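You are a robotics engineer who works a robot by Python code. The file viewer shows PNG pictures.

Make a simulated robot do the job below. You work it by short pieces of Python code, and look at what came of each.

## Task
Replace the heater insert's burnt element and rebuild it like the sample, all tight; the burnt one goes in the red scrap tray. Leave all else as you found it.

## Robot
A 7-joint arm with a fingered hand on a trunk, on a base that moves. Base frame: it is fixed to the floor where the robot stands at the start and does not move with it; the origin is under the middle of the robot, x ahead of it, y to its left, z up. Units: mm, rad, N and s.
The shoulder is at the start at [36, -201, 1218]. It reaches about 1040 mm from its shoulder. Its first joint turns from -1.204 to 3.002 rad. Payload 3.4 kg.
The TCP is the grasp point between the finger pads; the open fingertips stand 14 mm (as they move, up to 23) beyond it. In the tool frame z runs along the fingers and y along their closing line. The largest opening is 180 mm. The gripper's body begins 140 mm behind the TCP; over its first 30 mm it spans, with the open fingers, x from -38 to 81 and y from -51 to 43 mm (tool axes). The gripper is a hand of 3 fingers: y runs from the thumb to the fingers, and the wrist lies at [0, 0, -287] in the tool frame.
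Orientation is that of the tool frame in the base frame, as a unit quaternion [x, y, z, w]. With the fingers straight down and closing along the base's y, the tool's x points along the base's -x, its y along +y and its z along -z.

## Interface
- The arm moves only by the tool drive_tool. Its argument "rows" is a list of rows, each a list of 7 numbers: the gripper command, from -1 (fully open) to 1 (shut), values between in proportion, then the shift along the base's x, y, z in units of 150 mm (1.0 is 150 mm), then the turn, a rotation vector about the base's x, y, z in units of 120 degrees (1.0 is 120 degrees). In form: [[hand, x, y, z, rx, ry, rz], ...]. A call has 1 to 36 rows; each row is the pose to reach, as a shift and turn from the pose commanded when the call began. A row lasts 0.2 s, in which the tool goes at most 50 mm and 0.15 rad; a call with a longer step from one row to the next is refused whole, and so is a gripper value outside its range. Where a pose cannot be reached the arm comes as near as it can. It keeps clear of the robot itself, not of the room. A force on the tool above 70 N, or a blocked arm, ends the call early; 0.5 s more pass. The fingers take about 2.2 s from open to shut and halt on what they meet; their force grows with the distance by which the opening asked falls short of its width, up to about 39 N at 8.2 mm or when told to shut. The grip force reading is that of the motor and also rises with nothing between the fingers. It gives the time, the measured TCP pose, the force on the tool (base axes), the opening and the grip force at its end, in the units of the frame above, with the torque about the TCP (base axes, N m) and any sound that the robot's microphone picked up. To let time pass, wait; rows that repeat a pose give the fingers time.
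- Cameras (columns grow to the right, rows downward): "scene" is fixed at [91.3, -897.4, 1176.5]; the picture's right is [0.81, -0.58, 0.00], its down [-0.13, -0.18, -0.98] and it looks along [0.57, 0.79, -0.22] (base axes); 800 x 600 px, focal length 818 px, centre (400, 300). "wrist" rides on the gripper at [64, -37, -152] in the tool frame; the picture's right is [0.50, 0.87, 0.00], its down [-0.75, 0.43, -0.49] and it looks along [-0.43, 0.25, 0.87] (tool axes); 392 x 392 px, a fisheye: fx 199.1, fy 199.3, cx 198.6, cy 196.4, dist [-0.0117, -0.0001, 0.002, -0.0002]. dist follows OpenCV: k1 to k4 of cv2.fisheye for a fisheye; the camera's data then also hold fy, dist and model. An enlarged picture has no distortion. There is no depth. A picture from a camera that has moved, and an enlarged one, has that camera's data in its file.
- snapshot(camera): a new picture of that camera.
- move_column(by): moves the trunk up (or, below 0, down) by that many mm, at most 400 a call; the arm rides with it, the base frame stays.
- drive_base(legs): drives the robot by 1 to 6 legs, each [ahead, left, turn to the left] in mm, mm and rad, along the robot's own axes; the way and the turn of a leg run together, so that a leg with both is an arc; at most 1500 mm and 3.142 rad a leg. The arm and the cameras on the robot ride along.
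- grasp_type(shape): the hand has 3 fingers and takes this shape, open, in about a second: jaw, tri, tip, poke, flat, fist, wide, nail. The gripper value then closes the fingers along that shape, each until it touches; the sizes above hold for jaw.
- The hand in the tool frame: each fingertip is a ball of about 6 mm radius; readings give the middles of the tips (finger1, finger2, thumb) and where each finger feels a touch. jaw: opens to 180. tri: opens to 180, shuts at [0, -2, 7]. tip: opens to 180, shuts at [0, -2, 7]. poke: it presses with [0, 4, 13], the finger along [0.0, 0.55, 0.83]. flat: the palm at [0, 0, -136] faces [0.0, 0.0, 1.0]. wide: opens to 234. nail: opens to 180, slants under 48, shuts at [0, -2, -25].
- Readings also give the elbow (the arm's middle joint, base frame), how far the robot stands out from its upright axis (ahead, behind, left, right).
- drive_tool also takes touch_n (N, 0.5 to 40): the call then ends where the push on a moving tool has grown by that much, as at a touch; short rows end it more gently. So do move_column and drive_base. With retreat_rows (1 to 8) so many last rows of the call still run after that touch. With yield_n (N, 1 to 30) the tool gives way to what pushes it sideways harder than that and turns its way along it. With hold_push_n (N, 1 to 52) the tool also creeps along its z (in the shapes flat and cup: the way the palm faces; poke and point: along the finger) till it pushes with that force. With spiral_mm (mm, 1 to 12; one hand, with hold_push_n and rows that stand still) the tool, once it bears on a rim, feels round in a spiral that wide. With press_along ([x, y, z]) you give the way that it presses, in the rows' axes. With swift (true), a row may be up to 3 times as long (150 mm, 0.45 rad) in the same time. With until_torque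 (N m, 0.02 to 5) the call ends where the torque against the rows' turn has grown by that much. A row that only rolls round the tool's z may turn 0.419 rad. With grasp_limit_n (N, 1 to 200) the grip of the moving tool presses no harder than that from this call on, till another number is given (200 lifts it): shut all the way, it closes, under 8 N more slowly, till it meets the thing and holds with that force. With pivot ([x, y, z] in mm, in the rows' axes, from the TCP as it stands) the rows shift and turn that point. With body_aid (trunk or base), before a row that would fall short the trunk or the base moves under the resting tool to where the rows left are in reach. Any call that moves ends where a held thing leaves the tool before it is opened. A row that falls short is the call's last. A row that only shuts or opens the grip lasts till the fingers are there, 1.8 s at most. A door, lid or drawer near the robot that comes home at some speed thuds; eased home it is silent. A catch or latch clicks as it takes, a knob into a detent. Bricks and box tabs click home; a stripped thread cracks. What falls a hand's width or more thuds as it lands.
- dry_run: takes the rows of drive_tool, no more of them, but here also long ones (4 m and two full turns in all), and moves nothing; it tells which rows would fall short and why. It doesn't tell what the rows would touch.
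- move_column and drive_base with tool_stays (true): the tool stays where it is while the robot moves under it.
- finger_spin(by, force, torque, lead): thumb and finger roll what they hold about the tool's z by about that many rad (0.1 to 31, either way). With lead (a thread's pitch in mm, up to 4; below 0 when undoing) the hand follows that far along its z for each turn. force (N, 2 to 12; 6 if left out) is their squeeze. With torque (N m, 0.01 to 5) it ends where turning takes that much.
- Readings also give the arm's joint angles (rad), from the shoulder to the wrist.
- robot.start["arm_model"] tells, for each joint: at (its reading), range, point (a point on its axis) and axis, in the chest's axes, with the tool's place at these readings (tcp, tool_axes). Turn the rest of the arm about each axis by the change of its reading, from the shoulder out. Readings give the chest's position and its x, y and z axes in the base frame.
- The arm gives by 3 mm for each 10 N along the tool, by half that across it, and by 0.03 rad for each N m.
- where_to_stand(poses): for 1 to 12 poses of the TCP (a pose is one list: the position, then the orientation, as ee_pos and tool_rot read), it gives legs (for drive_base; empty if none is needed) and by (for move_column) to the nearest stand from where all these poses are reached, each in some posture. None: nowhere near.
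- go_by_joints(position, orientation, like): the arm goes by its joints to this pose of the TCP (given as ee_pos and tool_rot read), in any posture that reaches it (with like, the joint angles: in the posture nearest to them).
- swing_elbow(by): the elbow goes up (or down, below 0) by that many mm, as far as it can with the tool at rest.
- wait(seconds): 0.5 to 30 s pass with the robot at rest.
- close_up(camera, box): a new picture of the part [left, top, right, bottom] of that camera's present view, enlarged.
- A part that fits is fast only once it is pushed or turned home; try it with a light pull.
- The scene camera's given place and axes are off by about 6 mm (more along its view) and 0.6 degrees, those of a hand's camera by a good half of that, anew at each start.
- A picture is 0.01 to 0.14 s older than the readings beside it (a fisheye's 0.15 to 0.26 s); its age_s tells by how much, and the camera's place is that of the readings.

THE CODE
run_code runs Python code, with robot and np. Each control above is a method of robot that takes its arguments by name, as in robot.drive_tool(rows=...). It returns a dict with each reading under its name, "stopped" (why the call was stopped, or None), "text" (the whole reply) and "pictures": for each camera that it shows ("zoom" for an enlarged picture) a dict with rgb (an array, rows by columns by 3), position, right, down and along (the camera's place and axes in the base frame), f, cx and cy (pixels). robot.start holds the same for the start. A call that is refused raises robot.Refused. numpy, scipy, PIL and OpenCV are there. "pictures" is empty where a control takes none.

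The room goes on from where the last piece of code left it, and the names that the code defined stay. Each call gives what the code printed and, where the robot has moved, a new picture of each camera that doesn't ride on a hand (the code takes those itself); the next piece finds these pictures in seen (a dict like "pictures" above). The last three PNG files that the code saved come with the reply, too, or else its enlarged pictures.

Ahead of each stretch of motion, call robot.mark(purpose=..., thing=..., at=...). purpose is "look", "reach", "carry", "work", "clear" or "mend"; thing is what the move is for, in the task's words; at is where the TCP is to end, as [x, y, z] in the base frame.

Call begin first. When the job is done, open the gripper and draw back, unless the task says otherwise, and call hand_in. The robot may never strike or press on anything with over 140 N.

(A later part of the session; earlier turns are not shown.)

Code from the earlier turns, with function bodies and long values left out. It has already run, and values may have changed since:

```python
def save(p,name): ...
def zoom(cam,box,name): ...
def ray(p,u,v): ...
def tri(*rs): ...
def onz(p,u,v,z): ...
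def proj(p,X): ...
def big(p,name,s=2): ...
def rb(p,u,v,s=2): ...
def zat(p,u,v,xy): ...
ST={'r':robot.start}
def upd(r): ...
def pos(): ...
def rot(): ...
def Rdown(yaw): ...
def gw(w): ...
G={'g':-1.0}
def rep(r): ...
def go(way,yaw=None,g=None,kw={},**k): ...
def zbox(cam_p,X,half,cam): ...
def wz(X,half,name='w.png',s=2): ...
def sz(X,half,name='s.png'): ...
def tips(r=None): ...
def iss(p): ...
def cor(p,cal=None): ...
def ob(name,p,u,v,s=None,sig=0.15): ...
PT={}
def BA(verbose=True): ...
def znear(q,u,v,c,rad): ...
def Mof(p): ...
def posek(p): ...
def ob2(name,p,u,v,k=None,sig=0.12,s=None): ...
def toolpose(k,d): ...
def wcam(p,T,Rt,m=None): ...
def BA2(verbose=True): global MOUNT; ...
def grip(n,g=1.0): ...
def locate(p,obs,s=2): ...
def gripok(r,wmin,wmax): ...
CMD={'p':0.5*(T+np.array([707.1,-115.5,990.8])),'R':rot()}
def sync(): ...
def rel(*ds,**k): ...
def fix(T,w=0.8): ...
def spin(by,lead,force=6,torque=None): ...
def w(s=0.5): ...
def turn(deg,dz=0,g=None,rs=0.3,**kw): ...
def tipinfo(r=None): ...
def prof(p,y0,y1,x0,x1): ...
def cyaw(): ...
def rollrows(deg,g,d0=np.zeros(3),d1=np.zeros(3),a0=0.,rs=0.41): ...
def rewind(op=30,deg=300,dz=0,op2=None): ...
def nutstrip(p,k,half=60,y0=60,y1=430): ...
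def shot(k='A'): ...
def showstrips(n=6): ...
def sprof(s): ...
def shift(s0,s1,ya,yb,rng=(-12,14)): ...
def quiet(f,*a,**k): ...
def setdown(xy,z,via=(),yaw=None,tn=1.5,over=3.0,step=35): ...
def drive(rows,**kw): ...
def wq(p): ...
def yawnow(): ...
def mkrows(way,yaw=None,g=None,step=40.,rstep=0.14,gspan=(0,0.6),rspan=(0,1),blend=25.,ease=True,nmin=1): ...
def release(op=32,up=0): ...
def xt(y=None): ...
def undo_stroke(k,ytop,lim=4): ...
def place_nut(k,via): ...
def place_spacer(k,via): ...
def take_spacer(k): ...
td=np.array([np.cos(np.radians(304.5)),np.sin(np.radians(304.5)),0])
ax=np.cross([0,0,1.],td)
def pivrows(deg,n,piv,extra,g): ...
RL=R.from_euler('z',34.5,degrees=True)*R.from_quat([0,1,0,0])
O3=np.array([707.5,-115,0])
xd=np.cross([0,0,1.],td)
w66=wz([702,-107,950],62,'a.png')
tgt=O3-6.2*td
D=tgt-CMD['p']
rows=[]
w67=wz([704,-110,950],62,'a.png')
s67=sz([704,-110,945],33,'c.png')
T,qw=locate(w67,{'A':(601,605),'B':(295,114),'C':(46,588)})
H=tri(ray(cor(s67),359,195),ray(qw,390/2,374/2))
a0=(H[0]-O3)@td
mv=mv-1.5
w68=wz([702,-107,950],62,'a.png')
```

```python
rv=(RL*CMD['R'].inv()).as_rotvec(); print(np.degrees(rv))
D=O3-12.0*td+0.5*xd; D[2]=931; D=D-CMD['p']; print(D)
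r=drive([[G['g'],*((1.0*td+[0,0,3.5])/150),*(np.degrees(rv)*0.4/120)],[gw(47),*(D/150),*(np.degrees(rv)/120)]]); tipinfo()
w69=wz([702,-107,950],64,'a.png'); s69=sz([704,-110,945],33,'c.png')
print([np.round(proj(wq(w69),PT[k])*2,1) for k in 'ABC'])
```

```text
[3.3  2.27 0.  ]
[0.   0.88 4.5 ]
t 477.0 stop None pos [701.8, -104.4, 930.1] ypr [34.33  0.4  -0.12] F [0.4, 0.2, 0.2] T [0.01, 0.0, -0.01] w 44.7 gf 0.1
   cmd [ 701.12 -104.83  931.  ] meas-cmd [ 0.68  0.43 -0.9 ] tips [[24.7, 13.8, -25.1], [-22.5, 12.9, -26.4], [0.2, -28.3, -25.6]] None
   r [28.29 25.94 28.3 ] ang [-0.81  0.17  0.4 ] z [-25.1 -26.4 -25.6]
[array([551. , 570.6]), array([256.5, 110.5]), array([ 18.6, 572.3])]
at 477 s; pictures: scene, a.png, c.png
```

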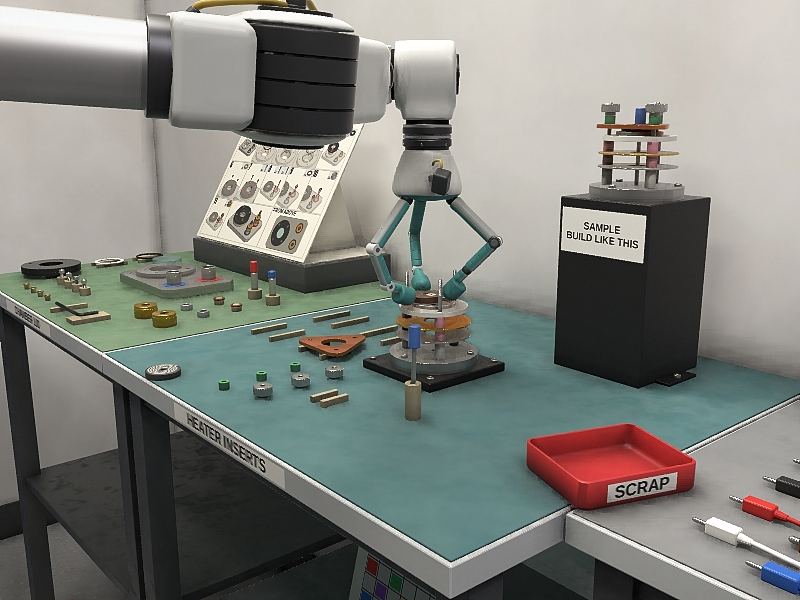

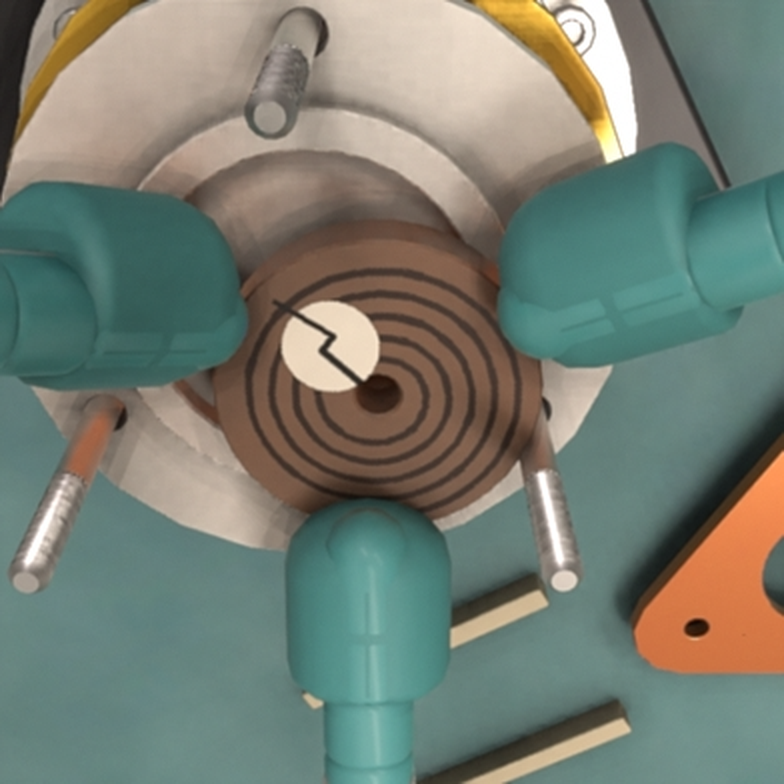

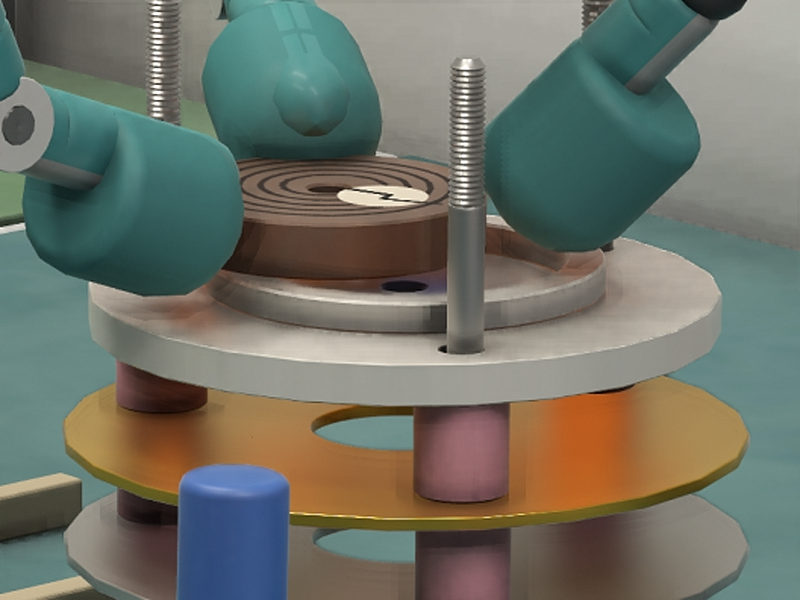

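```python
T,qw=locate(w69,{'A':(565,579),'B':(269,118),'C':(25,581)})
H=tri(ray(cor(s69),326,189),ray(qw,378/2,394/2)); print(H,(H[0]-O3)@td,(H[0]-O3)@xd)
fix(T,0.7)
robot.mark(purpose='reach',thing='burnt element',at=[H[0][0],H[0][1],919.5])
D=np.array([H[0][0],H[0][1],919.6])-CMD['p']; print(D)
r=drive([[G['g'],D[0]/150,D[1]/150,D[2]*s/150,0,0,0] for s in (0.05,0.25,0.5,0.75,1)],touch_n=3); tipinfo()
w70=wz([702,-107,950],64,'a.png'); s70=sz([704,-110,945],33,'c.png')
```

```text
true tcp [ 702.85 -105.11  928.67] d [ 1.05 -0.71 -1.43  0.02  0.02  0.  ] cost 4.0
(array([ 702.51, -103.15,  948.41]), [0.13, 0.13]) -12.59579031752155 2.6024314197953946
[ 0.18  1.88 -9.77]
t 478.4 stop None pos [700.6, -102.3, 919.3] ypr [34.33  0.4  -0.12] F [1.1, 0.2, -0.5] T [0.0, 0.0, -0.01] w 47.1 gf 0.2
   cmd [ 702.51 -103.15  919.6 ] meas-cmd [-1.91  0.85 -0.3 ] tips [[26.4, 13.7, -25.0], [-26.1, 14.8, -25.2], [-0.1, -30.2, -24.6]] None
   r [29.74 30.   30.2 ] ang [-2.57  0.44 -0.19] z [-25.  -25.2 -24.6]
at 478 s; pictures: scene, a.png, c.png
```

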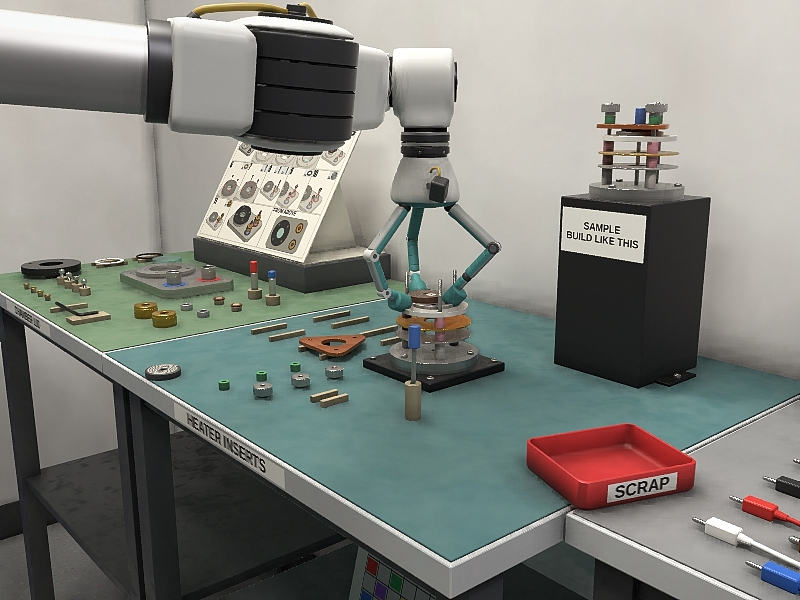

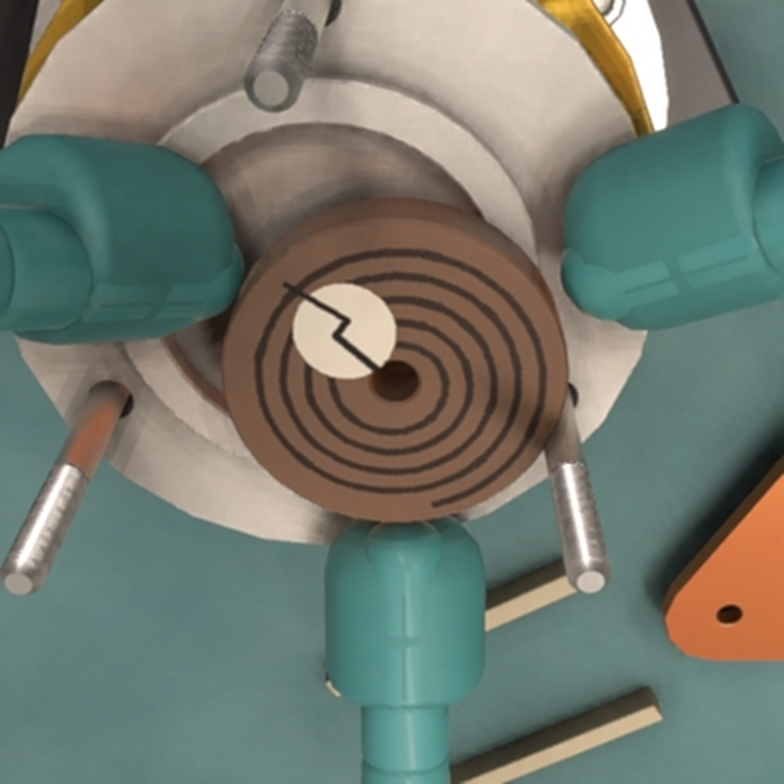

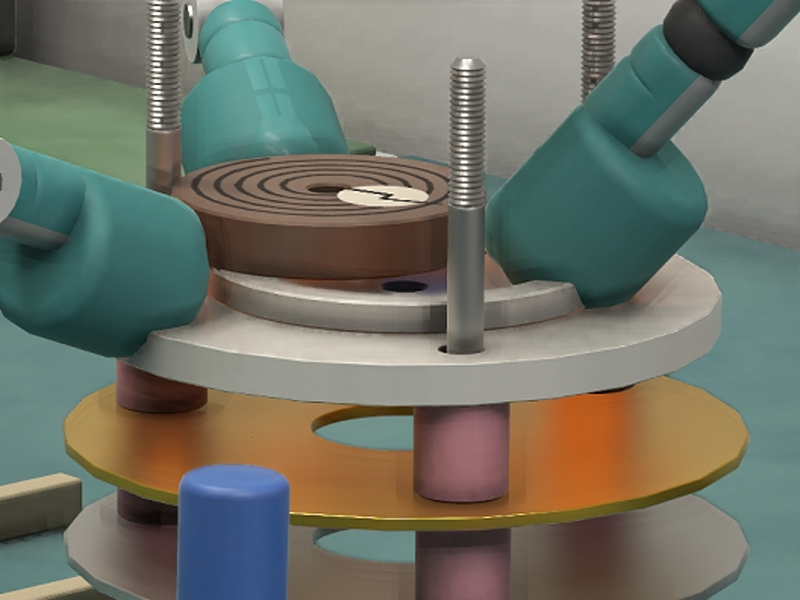

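```python
d=2.0*td+[0.4,0,0]
r=drive([[G['g'],*(d/150),0,0,0],[gw(35),*(d/150),0,0,0]],grasp_limit_n=4); tipinfo()
robot.mark(purpose='carry',thing='burnt element, to the red scrap tray',at=[647.8,-452.6,836])
r=drive([[G['g'],*((a*td+[0,0,z])/150),0,0,0] for a,z in [(0.3,3),(1.5,8),(4,15),(6,24)]]); tipinfo()
w71=wz(pos()+[0,0,25],64,'a.png'); s71=sz([704,-110,960],40,'c.png')
```

```text
t 479.6 stop None pos [701.2, -105.2, 918.7] ypr [34.33  0.4  -0.12] F [-1.5, -1.1, 0.0] T [0.03, -0.01, 0.02] w 37.1 gf 3.1
   cmd [ 704.04 -104.79  919.6 ] meas-cmd [-2.84 -0.41 -0.9 ] tips [[21.3, 13.2, -25.6], [-21.2, 12.6, -24.6], [-0.1, -24.0, -25.7]] [[20.1, 8.7, -19.8], [-17.9, 10.7, -24.8], [0.5, -20.9, -24.8]]
   r [25.06 24.66 24.  ] ang [ 1.79 -0.72 -0.24] z [-25.6 -24.6 -25.7]
t 481.0 stop None pos [705.1, -110.0, 943.4] ypr [34.33  0.4  -0.12] F [0.4, 0.7, -0.3] T [0.0, -0.02, 0.03] w 36.7 gf 2.6
   cmd [ 707.44 -109.74  943.6 ] meas-cmd [-2.34 -0.26 -0.2 ] tips [[21.4, 12.0, -24.5], [-21.2, 12.6, -24.6], [-0.3, -24.2, -25.2]] [[17.6, 11.2, -24.8], [-16.1, 11.1, -24.4], [1.2, -20.8, -24.8]]
   r [24.53 24.66 24.2 ] ang [-0.72 -0.72 -0.71] z [-24.5 -24.6 -25.2]
at 481 s; pictures: scene, a.png, c.png
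```

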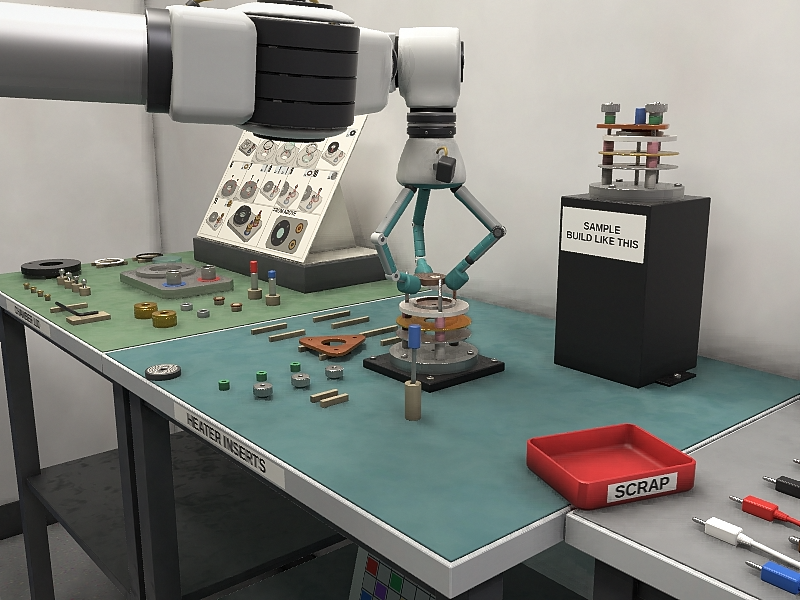

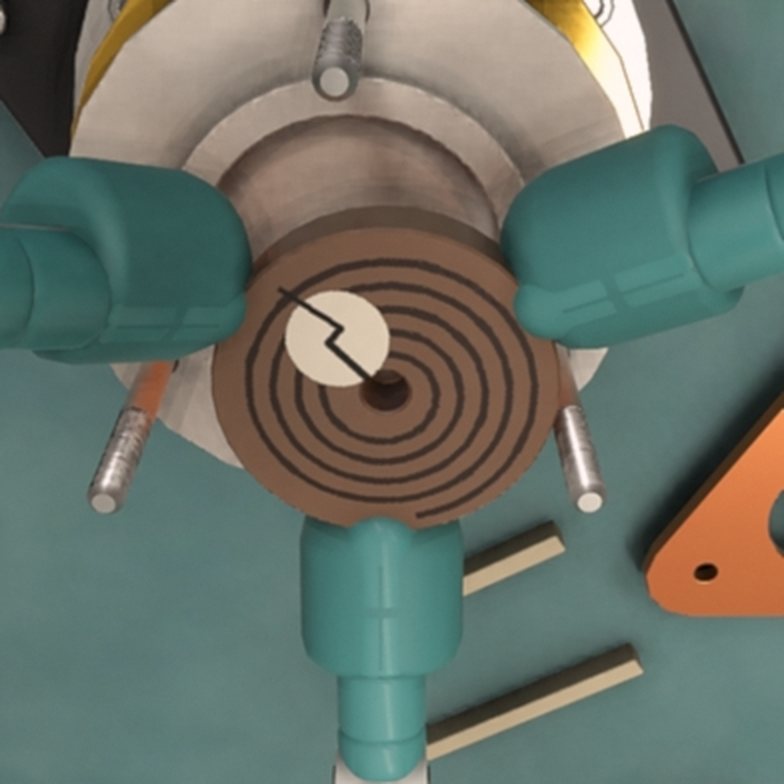

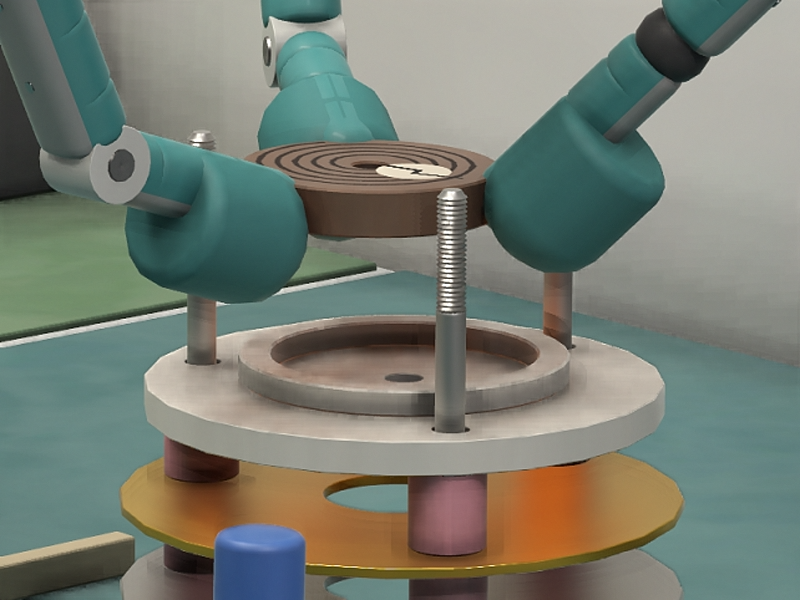

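```python
r=go([[707.4,-112,978],[690,-220,980],[650,-440,935],[649.6,-444.8,885]],-13,step=35,blend=20,rspan=(0.15,0.85)); tipinfo()
w72=wz([648,-452,865],95,'a.png'); s72=sz([640,-455,885],80,'c.png')
```

```text
t 484.6 stop None pos [648.1, -445.5, 882.0] ypr [-13.09   0.23  -0.03] F [0.5, 0.7, -0.7] T [0.0, -0.01, 0.02] w 37.0 gf 2.5
   cmd [ 649.6 -444.8  885. ] meas-cmd [-1.5 -0.7 -3. ] tips [[22.6, 11.7, -25.0], [-21.2, 11.9, -26.4], [-0.3, -24.2, -25.2]] [[18.2, 10.5, -24.6], [-18.1, 11.0, -26.1], [1.2, -21.7, -24.4]]
   r [25.45 24.31 24.2 ] ang [-2.63  0.69 -0.71] z [-25.  -26.4 -25.2]
at 485 s; pictures: scene, a.png, c.png
```

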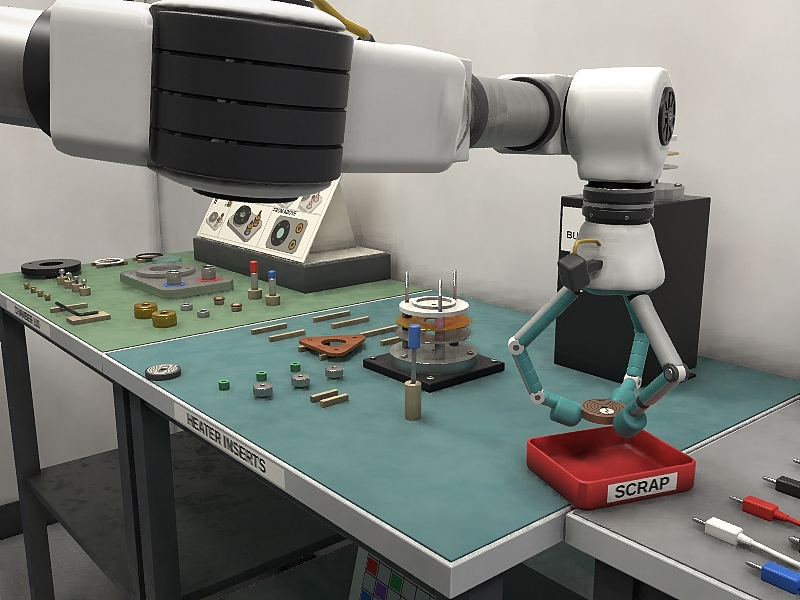

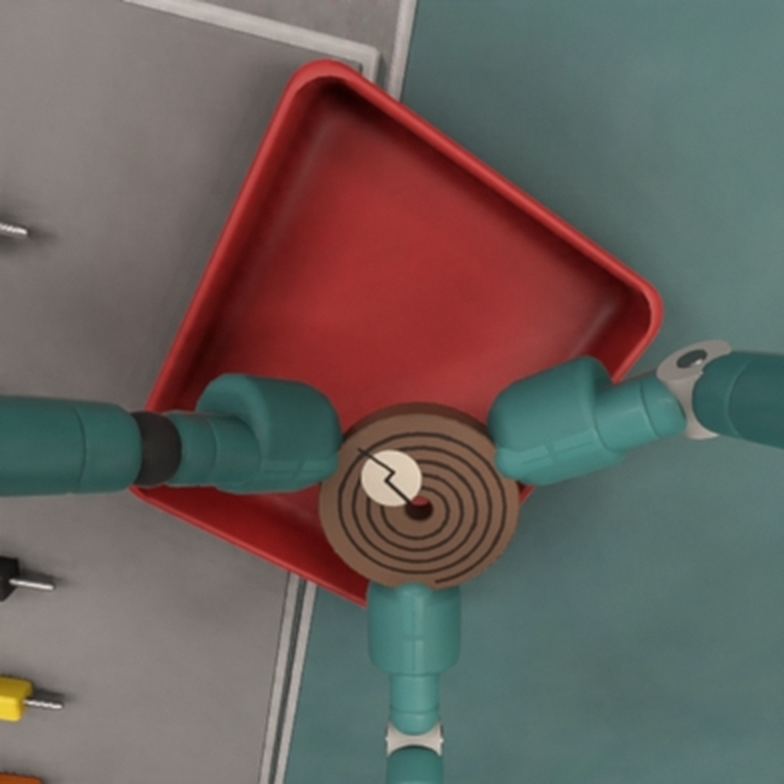

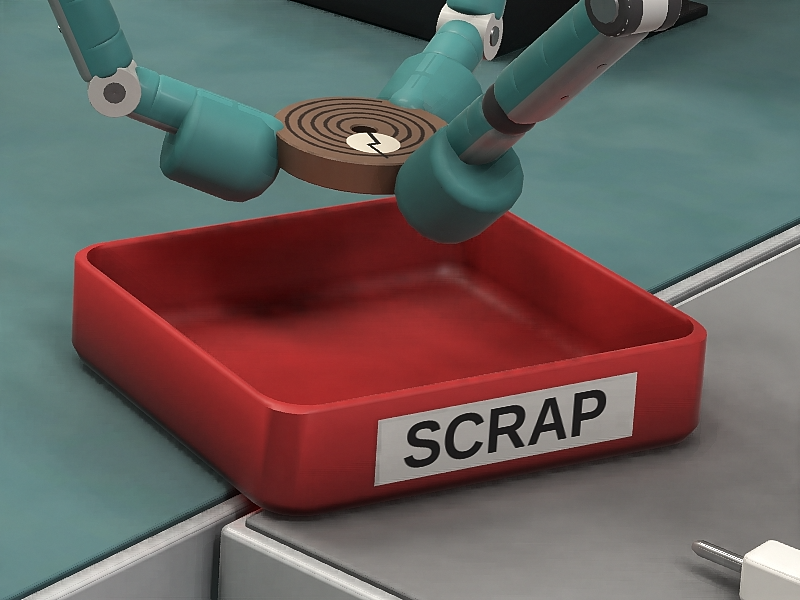

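```python
qw=wq(w72)
for nm,(u,v) in {'front-near':(322,60),'back-near':(662,305),'front-far':(128,487),'edge far':(365,604),'edge back':(620,380),'edge back2':(530,492),'edge front':(220,245)}.items():
    print(nm,onz(qw,u/2,v/2,875))
print(tri(ray(cor(s72),285,413),ray(qw,322/2,62/2)), tri(ray(cor(s72),76,255),ray(qw,661/2,305/2)))
```

```text
front-near [ 572.76 -487.47  875.  ]
back-near [ 596.85 -399.21  875.  ]
front-far [ 684.29 -517.53  875.  ]
edge far [ 704.77 -444.86  875.  ]
edge back [ 616.79 -400.79  875.  ]
edge back2 [ 653.54 -410.76  875.  ]
edge front [ 614.  -502.2  875. ]
(array([ 573.93, -487.89,  877.24]), [1.11, 1.11]) (array([ 596.45, -400.82,  878.62]), [0.11, 0.11])
at 485 s; pictures: none, as the robot has not moved
```

```python
r=go([[643.5,-451.3,868],[643.5,-451.3,856]],-15,step=12,blend=5)
r=go([[643.5,-451.3,834]],step=5,ease=False,kw=dict(touch_n=2.5)); tipinfo()
w73=wz([642,-455,860],85,'a.png'); s73=sz([640,-455,875],80,'c.png')
```

```text
t 485.9 stop None pos [641.9, -451.0, 855.7] ypr [-15.06   0.26   0.2 ] F [-0.6, -0.3, -0.6] T [0.02, 0.03, -0.02] w 36.9 gf 2.8
   cmd [ 643.5 -451.3  856. ] meas-cmd [-1.6  0.3 -0.3] tips [[22.6, 11.7, -25.0], [-21.2, 11.9, -26.4], [-0.3, -24.2, -25.2]] [[18.8, 10.9, -25.2], [-16.6, 11.2, -25.8], [1.6, -21.1, -25.8]]
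t 487.3 stop stopped in row 4: the force on the tool changed by as much as was asked; the commanded pose now lies on the row's line, as far along as the tool got pos [641.8, -452.2, 846.0] ypr [-15.17   0.37   0.18] F [-0.1, 0.0, 0.0] T [0.02, 0.02, -0.05] w 37.3 gf 3.1
   cmd [ 643.5 -451.3  846. ] meas-cmd [-1.7 -0.9  0. ] tips [[22.6, 11.7, -25.0], [-21.2, 11.9, -26.4], [-0.3, -24.2, -25.2]] [[18.5, 10.9, -25.4], [-16.3, 11.3, -26.5], [1.2, -20.9, -24.6]]
   r [25.45 24.31 24.2 ] ang [-2.63  0.69 -0.71] z [-25.  -26.4 -25.2]
at 487 s; pictures: scene, a.png, c.png
```

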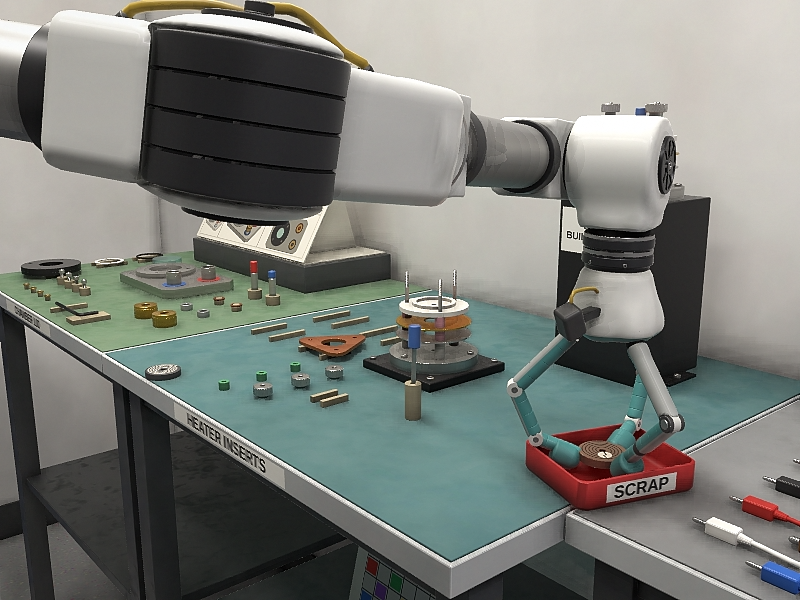

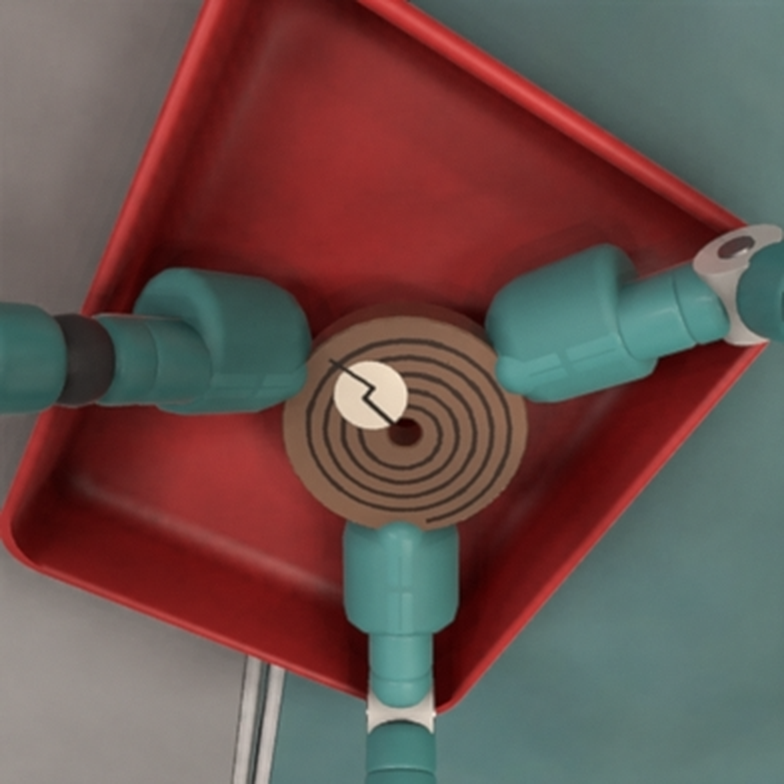

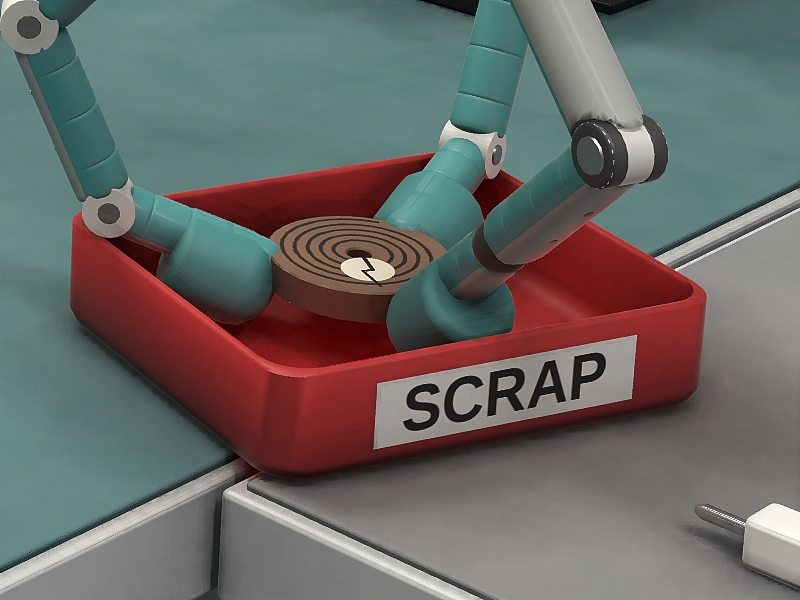

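```python
robot.mark(purpose='clear',thing='burnt element',at=[643.5,-451.3,930])
r=drive([[G['g'],0,0,2/150,0,0,0],[gw(46),0,0,2/150,0,0,0]]); tipinfo()
s74=sz([640,-455,875],80,'b.png')
r=go([[643.5,-451.3,880],[630,-430,940]],step=25); 
s75=sz([640,-455,875],80,'c.png')
print(PT['el'])
sE=sz([418,64,856],40,'a.png')
```

```text
t 488.6 stop None pos [642.2, -450.7, 847.0] ypr [-15.06   0.36   0.07] F [0.2, -0.4, 0.0] T [-0.01, -0.01, 0.01] w 46.2 gf 0.1
   cmd [ 643.5 -451.3  848. ] meas-cmd [-1.3  0.6 -1. ] tips [[24.9, 13.5, -24.7], [-24.8, 13.6, -25.2], [0.1, -29.3, -25.5]] None
   r [28.32 28.28 29.3 ] ang [-1.53  1.26  0.2 ] z [-24.7 -25.2 -25.5]
t 490.5 stop None pos [629.5, -428.9, 937.4] ypr [-15.06   0.36   0.07] F [0.0, 0.2, -1.0] T [-0.03, -0.02, 0.01] w 46.1 gf 0.1
   cmd [ 630. -430.  940.] meas-cmd [-0.5  1.1 -2.6] tips [[24.9, 13.5, -24.7], [-25.9, 13.8, -25.2], [0.1, -29.3, -25.5]] None
[417.41  64.31 857.4 ]
at 490 s; pictures: scene, b.png, c.png, a.png
```

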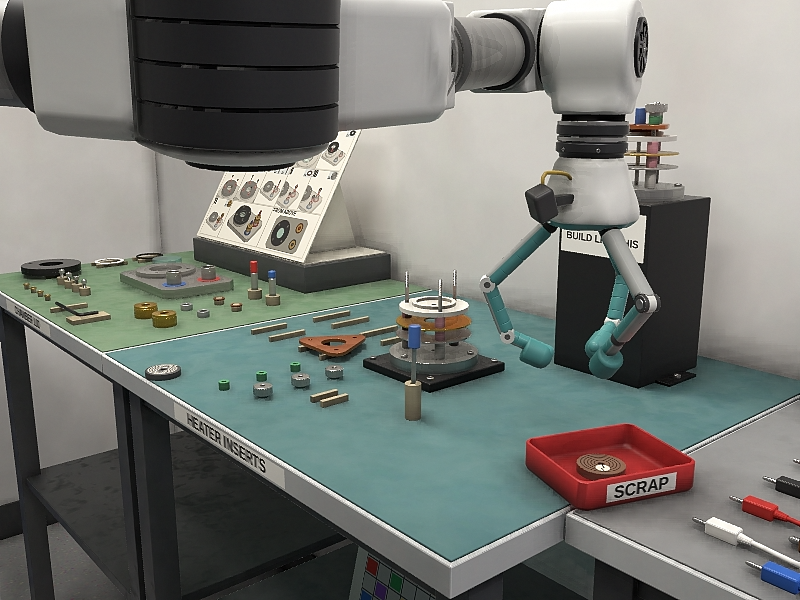

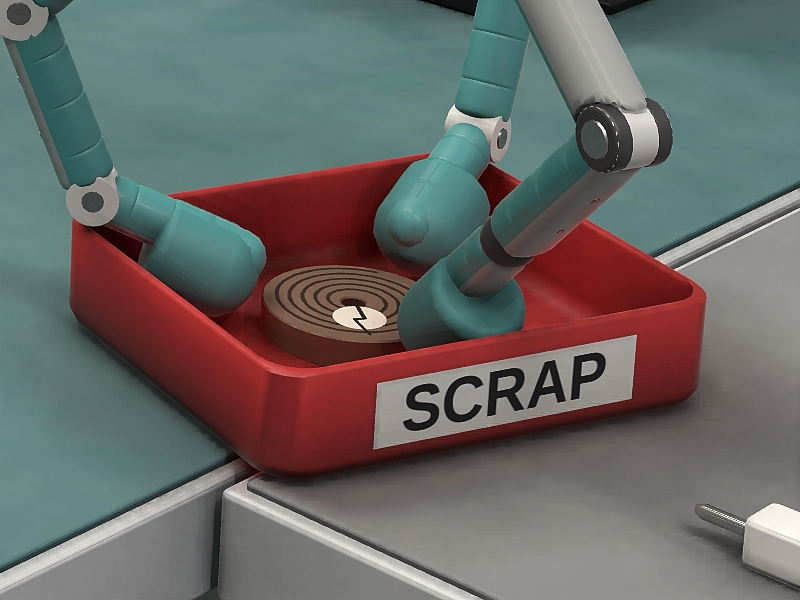

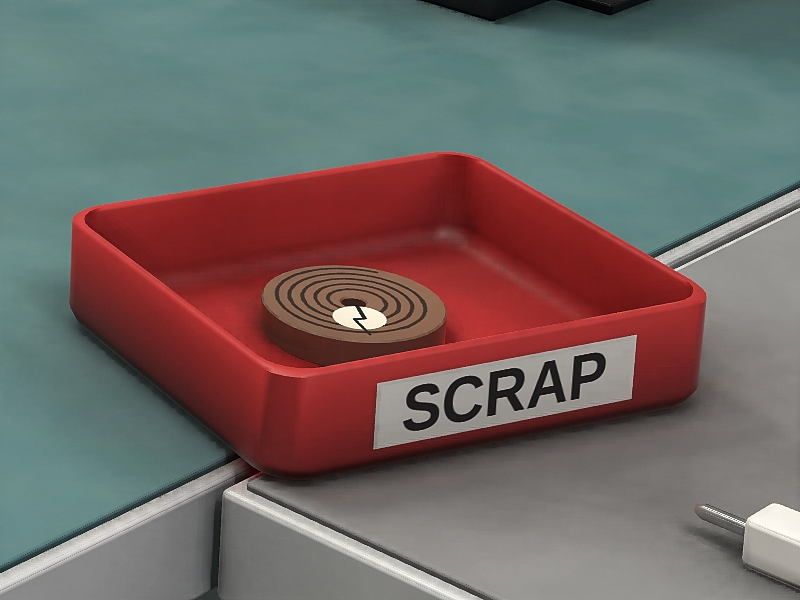

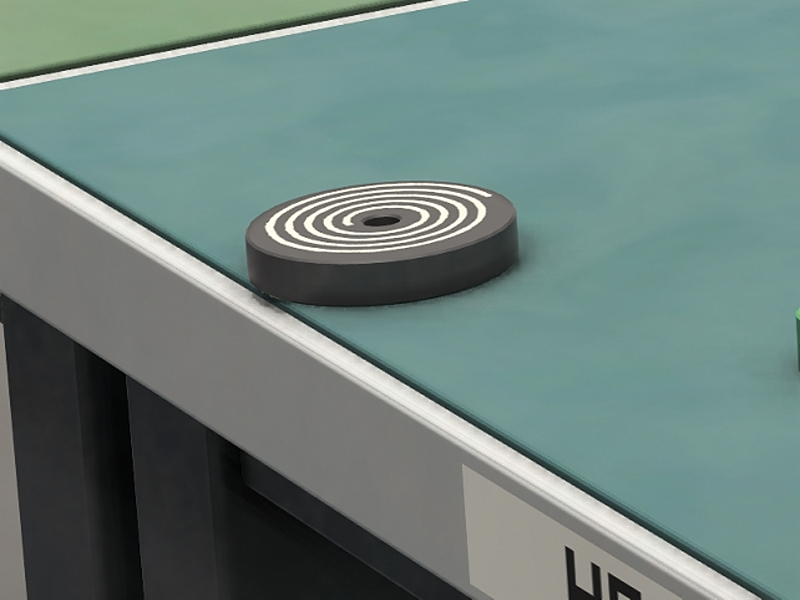

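```python
print(pos(),CMD['p'],yawnow(),ST['r']['shape'])
robot.mark(purpose='reach',thing='new element',at=[417.4,64.3,865])
way=[[590,-385,985],[480,-200,985],[419,50,935],[417.4,64.3,892]]
rows=mkrows(way,34.5,gw(56),step=42,gspan=(0.02,0.6),rspan=(0.1,0.85))
print(robot.dry_run(rows=[[float(x) for x in q] for q in rows])['text'][:400])
```

```text
[ 629.5 -428.9  937.4] [ 630. -430.  940.] -14.999999999999998 nail
every row is in reach
fingertips at the last pose, as now bent (base frame): [[388.0, 62.0, 918.0], [430.0, 91.0, 917.0], [433.0, 41.0, 917.0]]
at 490 s; pictures: scene
```

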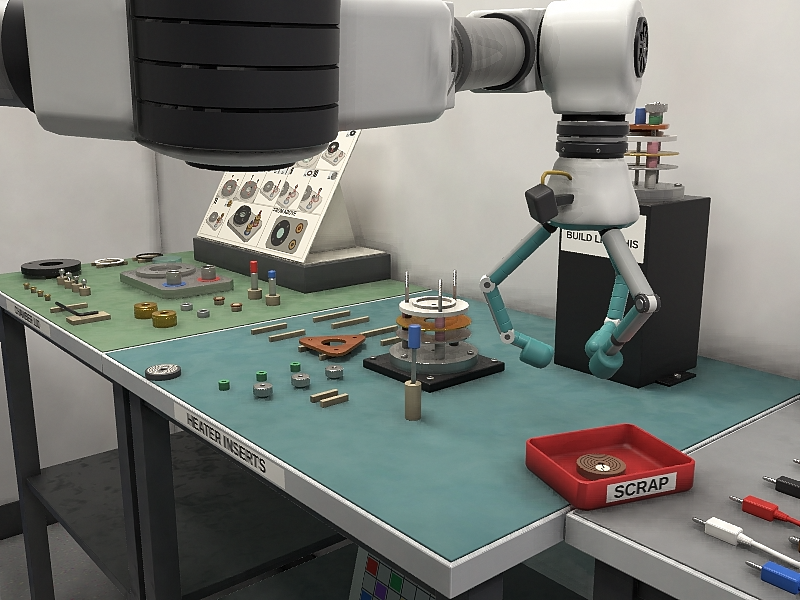

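```python
r=upd(robot.grasp_type(shape='tip')); G['g']=-1.; rep(r)
r=go(way,34.5,gw(56),step=42,gspan=(0.02,0.6),rspan=(0.1,0.85),kw=dict(grasp_limit_n=20)); tipinfo()
w76=wz([417.4,64.3,860],55,'a.png'); s76=sz([418,64,866],40,'c.png')
```

```text
t 491.4 stop None pos [629.1, -428.8, 937.7] ypr [-15.06   0.36   0.07] F [0.5, 0.3, -0.2] T [-0.03, 0.0, 0.0] w 178.3 gf 0.1
t 495.8 stop None pos [416.7, 64.0, 893.9] ypr [34.3   0.23  0.43] F [-0.1, 0.9, 0.3] T [-0.01, 0.01, -0.01] w 55.5 gf 0.2
   cmd [417.4  64.3 892. ] meas-cmd [-0.7 -0.3  1.9] tips [[29.3, 16.1, 7.0], [-29.8, 16.6, 6.5], [0.2, -34.3, 7.4]] None
   r [33.43 34.11 34.3 ] ang [-1.21  0.88  0.33] z [7.  6.5 7.4]
at 496 s; pictures: scene, a.png, c.png
```

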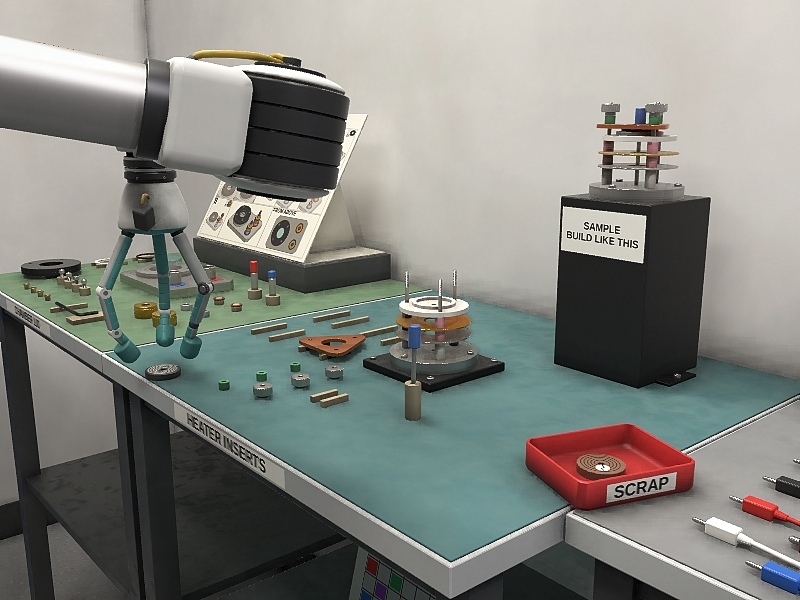

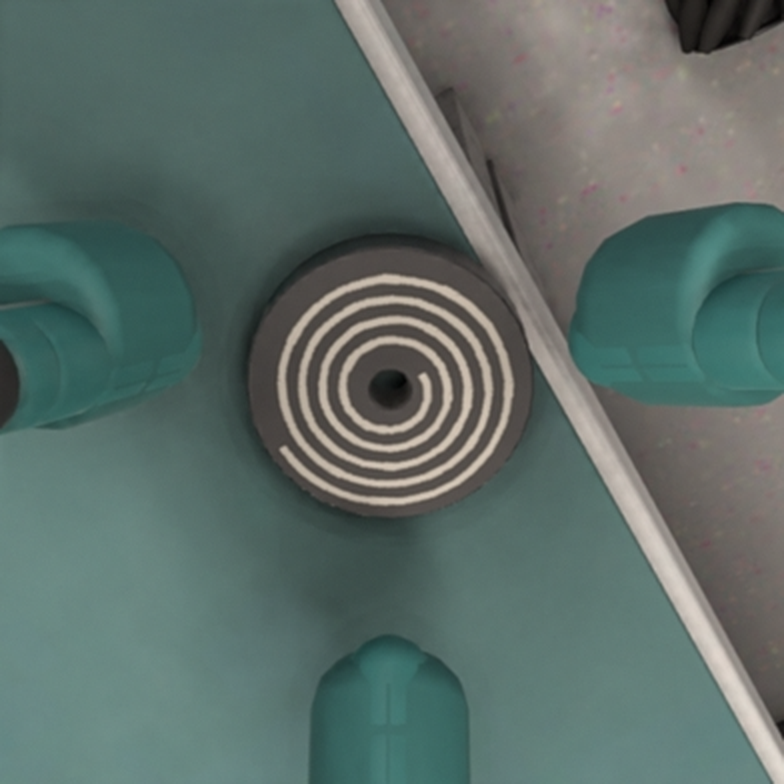

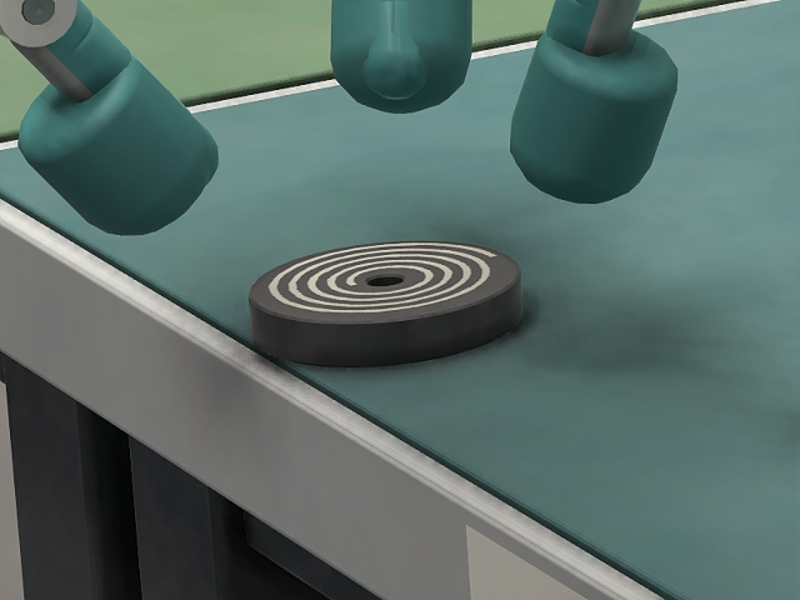

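```python
qw=wq(w76); En=tri(ray(cor(s76),385,281),ray(qw,390/2,388/2)); print(En, onz(qw,390/2,388/2,858.1))
En=onz(qw,390/2,388/2,En[0][2])
CMD['p']=0.5*(CMD['p']+pos())
r=go([[En[0],En[1],870]],g=gw(52),step=11)
r=go([[En[0],En[1],860]],step=2,ease=False,kw=dict(touch_n=2.5)); tipinfo()
w77=wz([417.4,64.3,858],55,'a.png'); s77=sz([418,64,860],40,'c.png')
```

```text
(array([417.12,  65.06, 856.98]), [0.58, 0.58]) [416.36  64.84 858.1 ]
t 497.5 stop None pos [414.7, 66.6, 869.3] ypr [34.3   0.23  0.43] F [0.4, -0.7, 1.3] T [0.0, 0.02, -0.04] w 51.3 gf 0.0
   cmd [416.56  65.23 870.  ] meas-cmd [-1.86  1.37 -0.7 ] tips [[27.7, 15.3, 6.5], [-28.1, 16.7, 6.2], [-0.1, -31.9, 6.9]] None
t 499.1 stop stopped in row 5: the force on the tool changed by as much as was asked; the commanded pose now lies on the row's line, as far along as the tool got pos [414.7, 65.5, 864.8] ypr [34.3   0.23  0.43] F [-0.4, -0.6, -0.3] T [-0.02, -0.01, 0.01] w 52.6 gf 0.1
   cmd [416.56  65.23 864.8 ] meas-cmd [-1.86  0.27  0.  ] tips [[27.7, 15.3, 6.5], [-28.1, 16.7, 6.2], [0.1, -32.7, 6.6]] None
   r [31.64 32.69 32.7 ] ang [-1.09 -0.72  0.18] z [6.5 6.2 6.6]
at 499 s; pictures: scene, a.png, c.png
```

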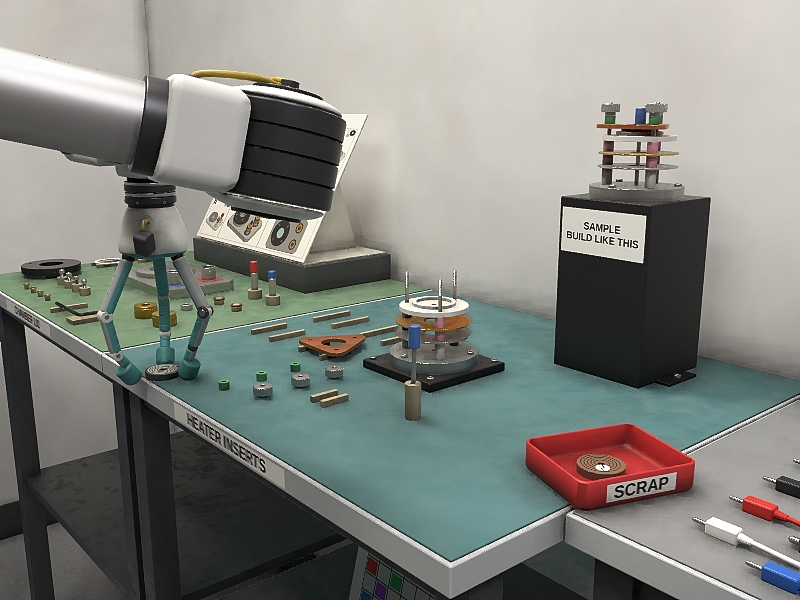

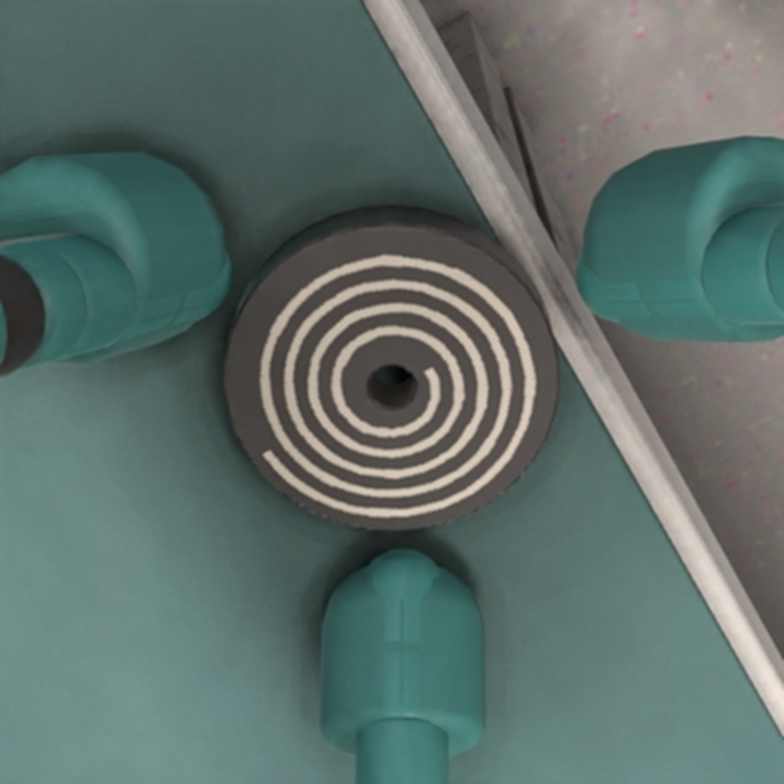

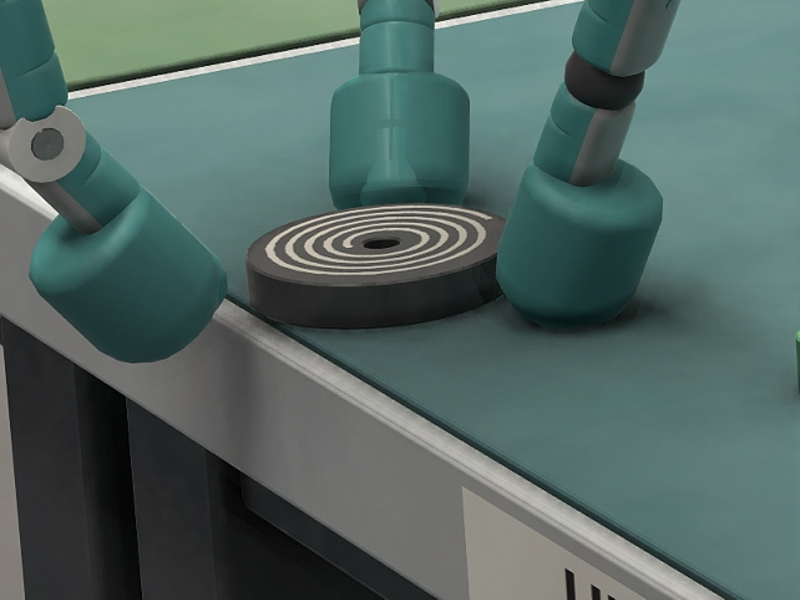

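```python
qw=wq(w77); e=onz(qw,392/2,387/2,857.5); d=e-pos(); d[2]=-1.0; print(e,d)
r=drive([[G['g'],*(d/150),0,0,0],[gw(37),*(d/150),0,0,0]],grasp_limit_n=3); tipinfo()
s78=sz([418,64,860],40,'b.png')
robot.mark(purpose='carry',thing='new element, to its seat',at=[707.5,-115,954])
r=drive([[G['g'],x/150,0,z/150,0,0,0] for x,z in [(0,3),(0.5,7),(4,12),(12,16)]]); tipinfo()
w79=wz(pos()-[0,0,9],55,'a.png'); s79=sz([424,64,870],40,'c.png')
```

```text
[415.52  64.98 857.5 ] [ 0.82 -0.52 -1.  ]
t 500.2 stop None pos [417.1, 66.7, 864.9] ypr [34.44  0.01  0.36] F [1.0, 0.4, 2.9] T [0.02, -0.05, 0.02] w 42.4 gf 2.8
   cmd [417.37  64.71 863.8 ] meas-cmd [-0.27  1.99  1.1 ] tips [[20.5, 13.1, 7.4], [-22.5, 13.1, 7.3], [0.3, -27.0, 5.9]] [[16.9, 10.5, 6.7], [-21.1, 11.6, 10.5], [-0.4, -25.3, 10.1]]
   r [24.33 26.04 27.  ] ang [ 2.58 -0.21  0.64] z [7.4 7.3 5.9]
t 501.6 stop None pos [428.7, 66.9, 879.9] ypr [34.3   0.15  0.29] F [-0.2, 0.6, 0.1] T [0.02, 0.0, -0.03] w 40.8 gf 3.2
   cmd [429.37  64.71 879.8 ] meas-cmd [-0.67  2.19  0.1 ] tips [[20.5, 13.1, 7.4], [-21.7, 12.8, 7.2], [0.3, -27.0, 5.9]] [[15.9, 10.2, 6.7], [-17.8, 9.2, 7.3], [-1.1, -22.0, 7.9]]
   r [24.33 25.19 27.  ] ang [ 2.58 -0.53  0.64] z [7.4 7.2 5.9]
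at 502 s; pictures: scene, b.png, a.png, c.png
```

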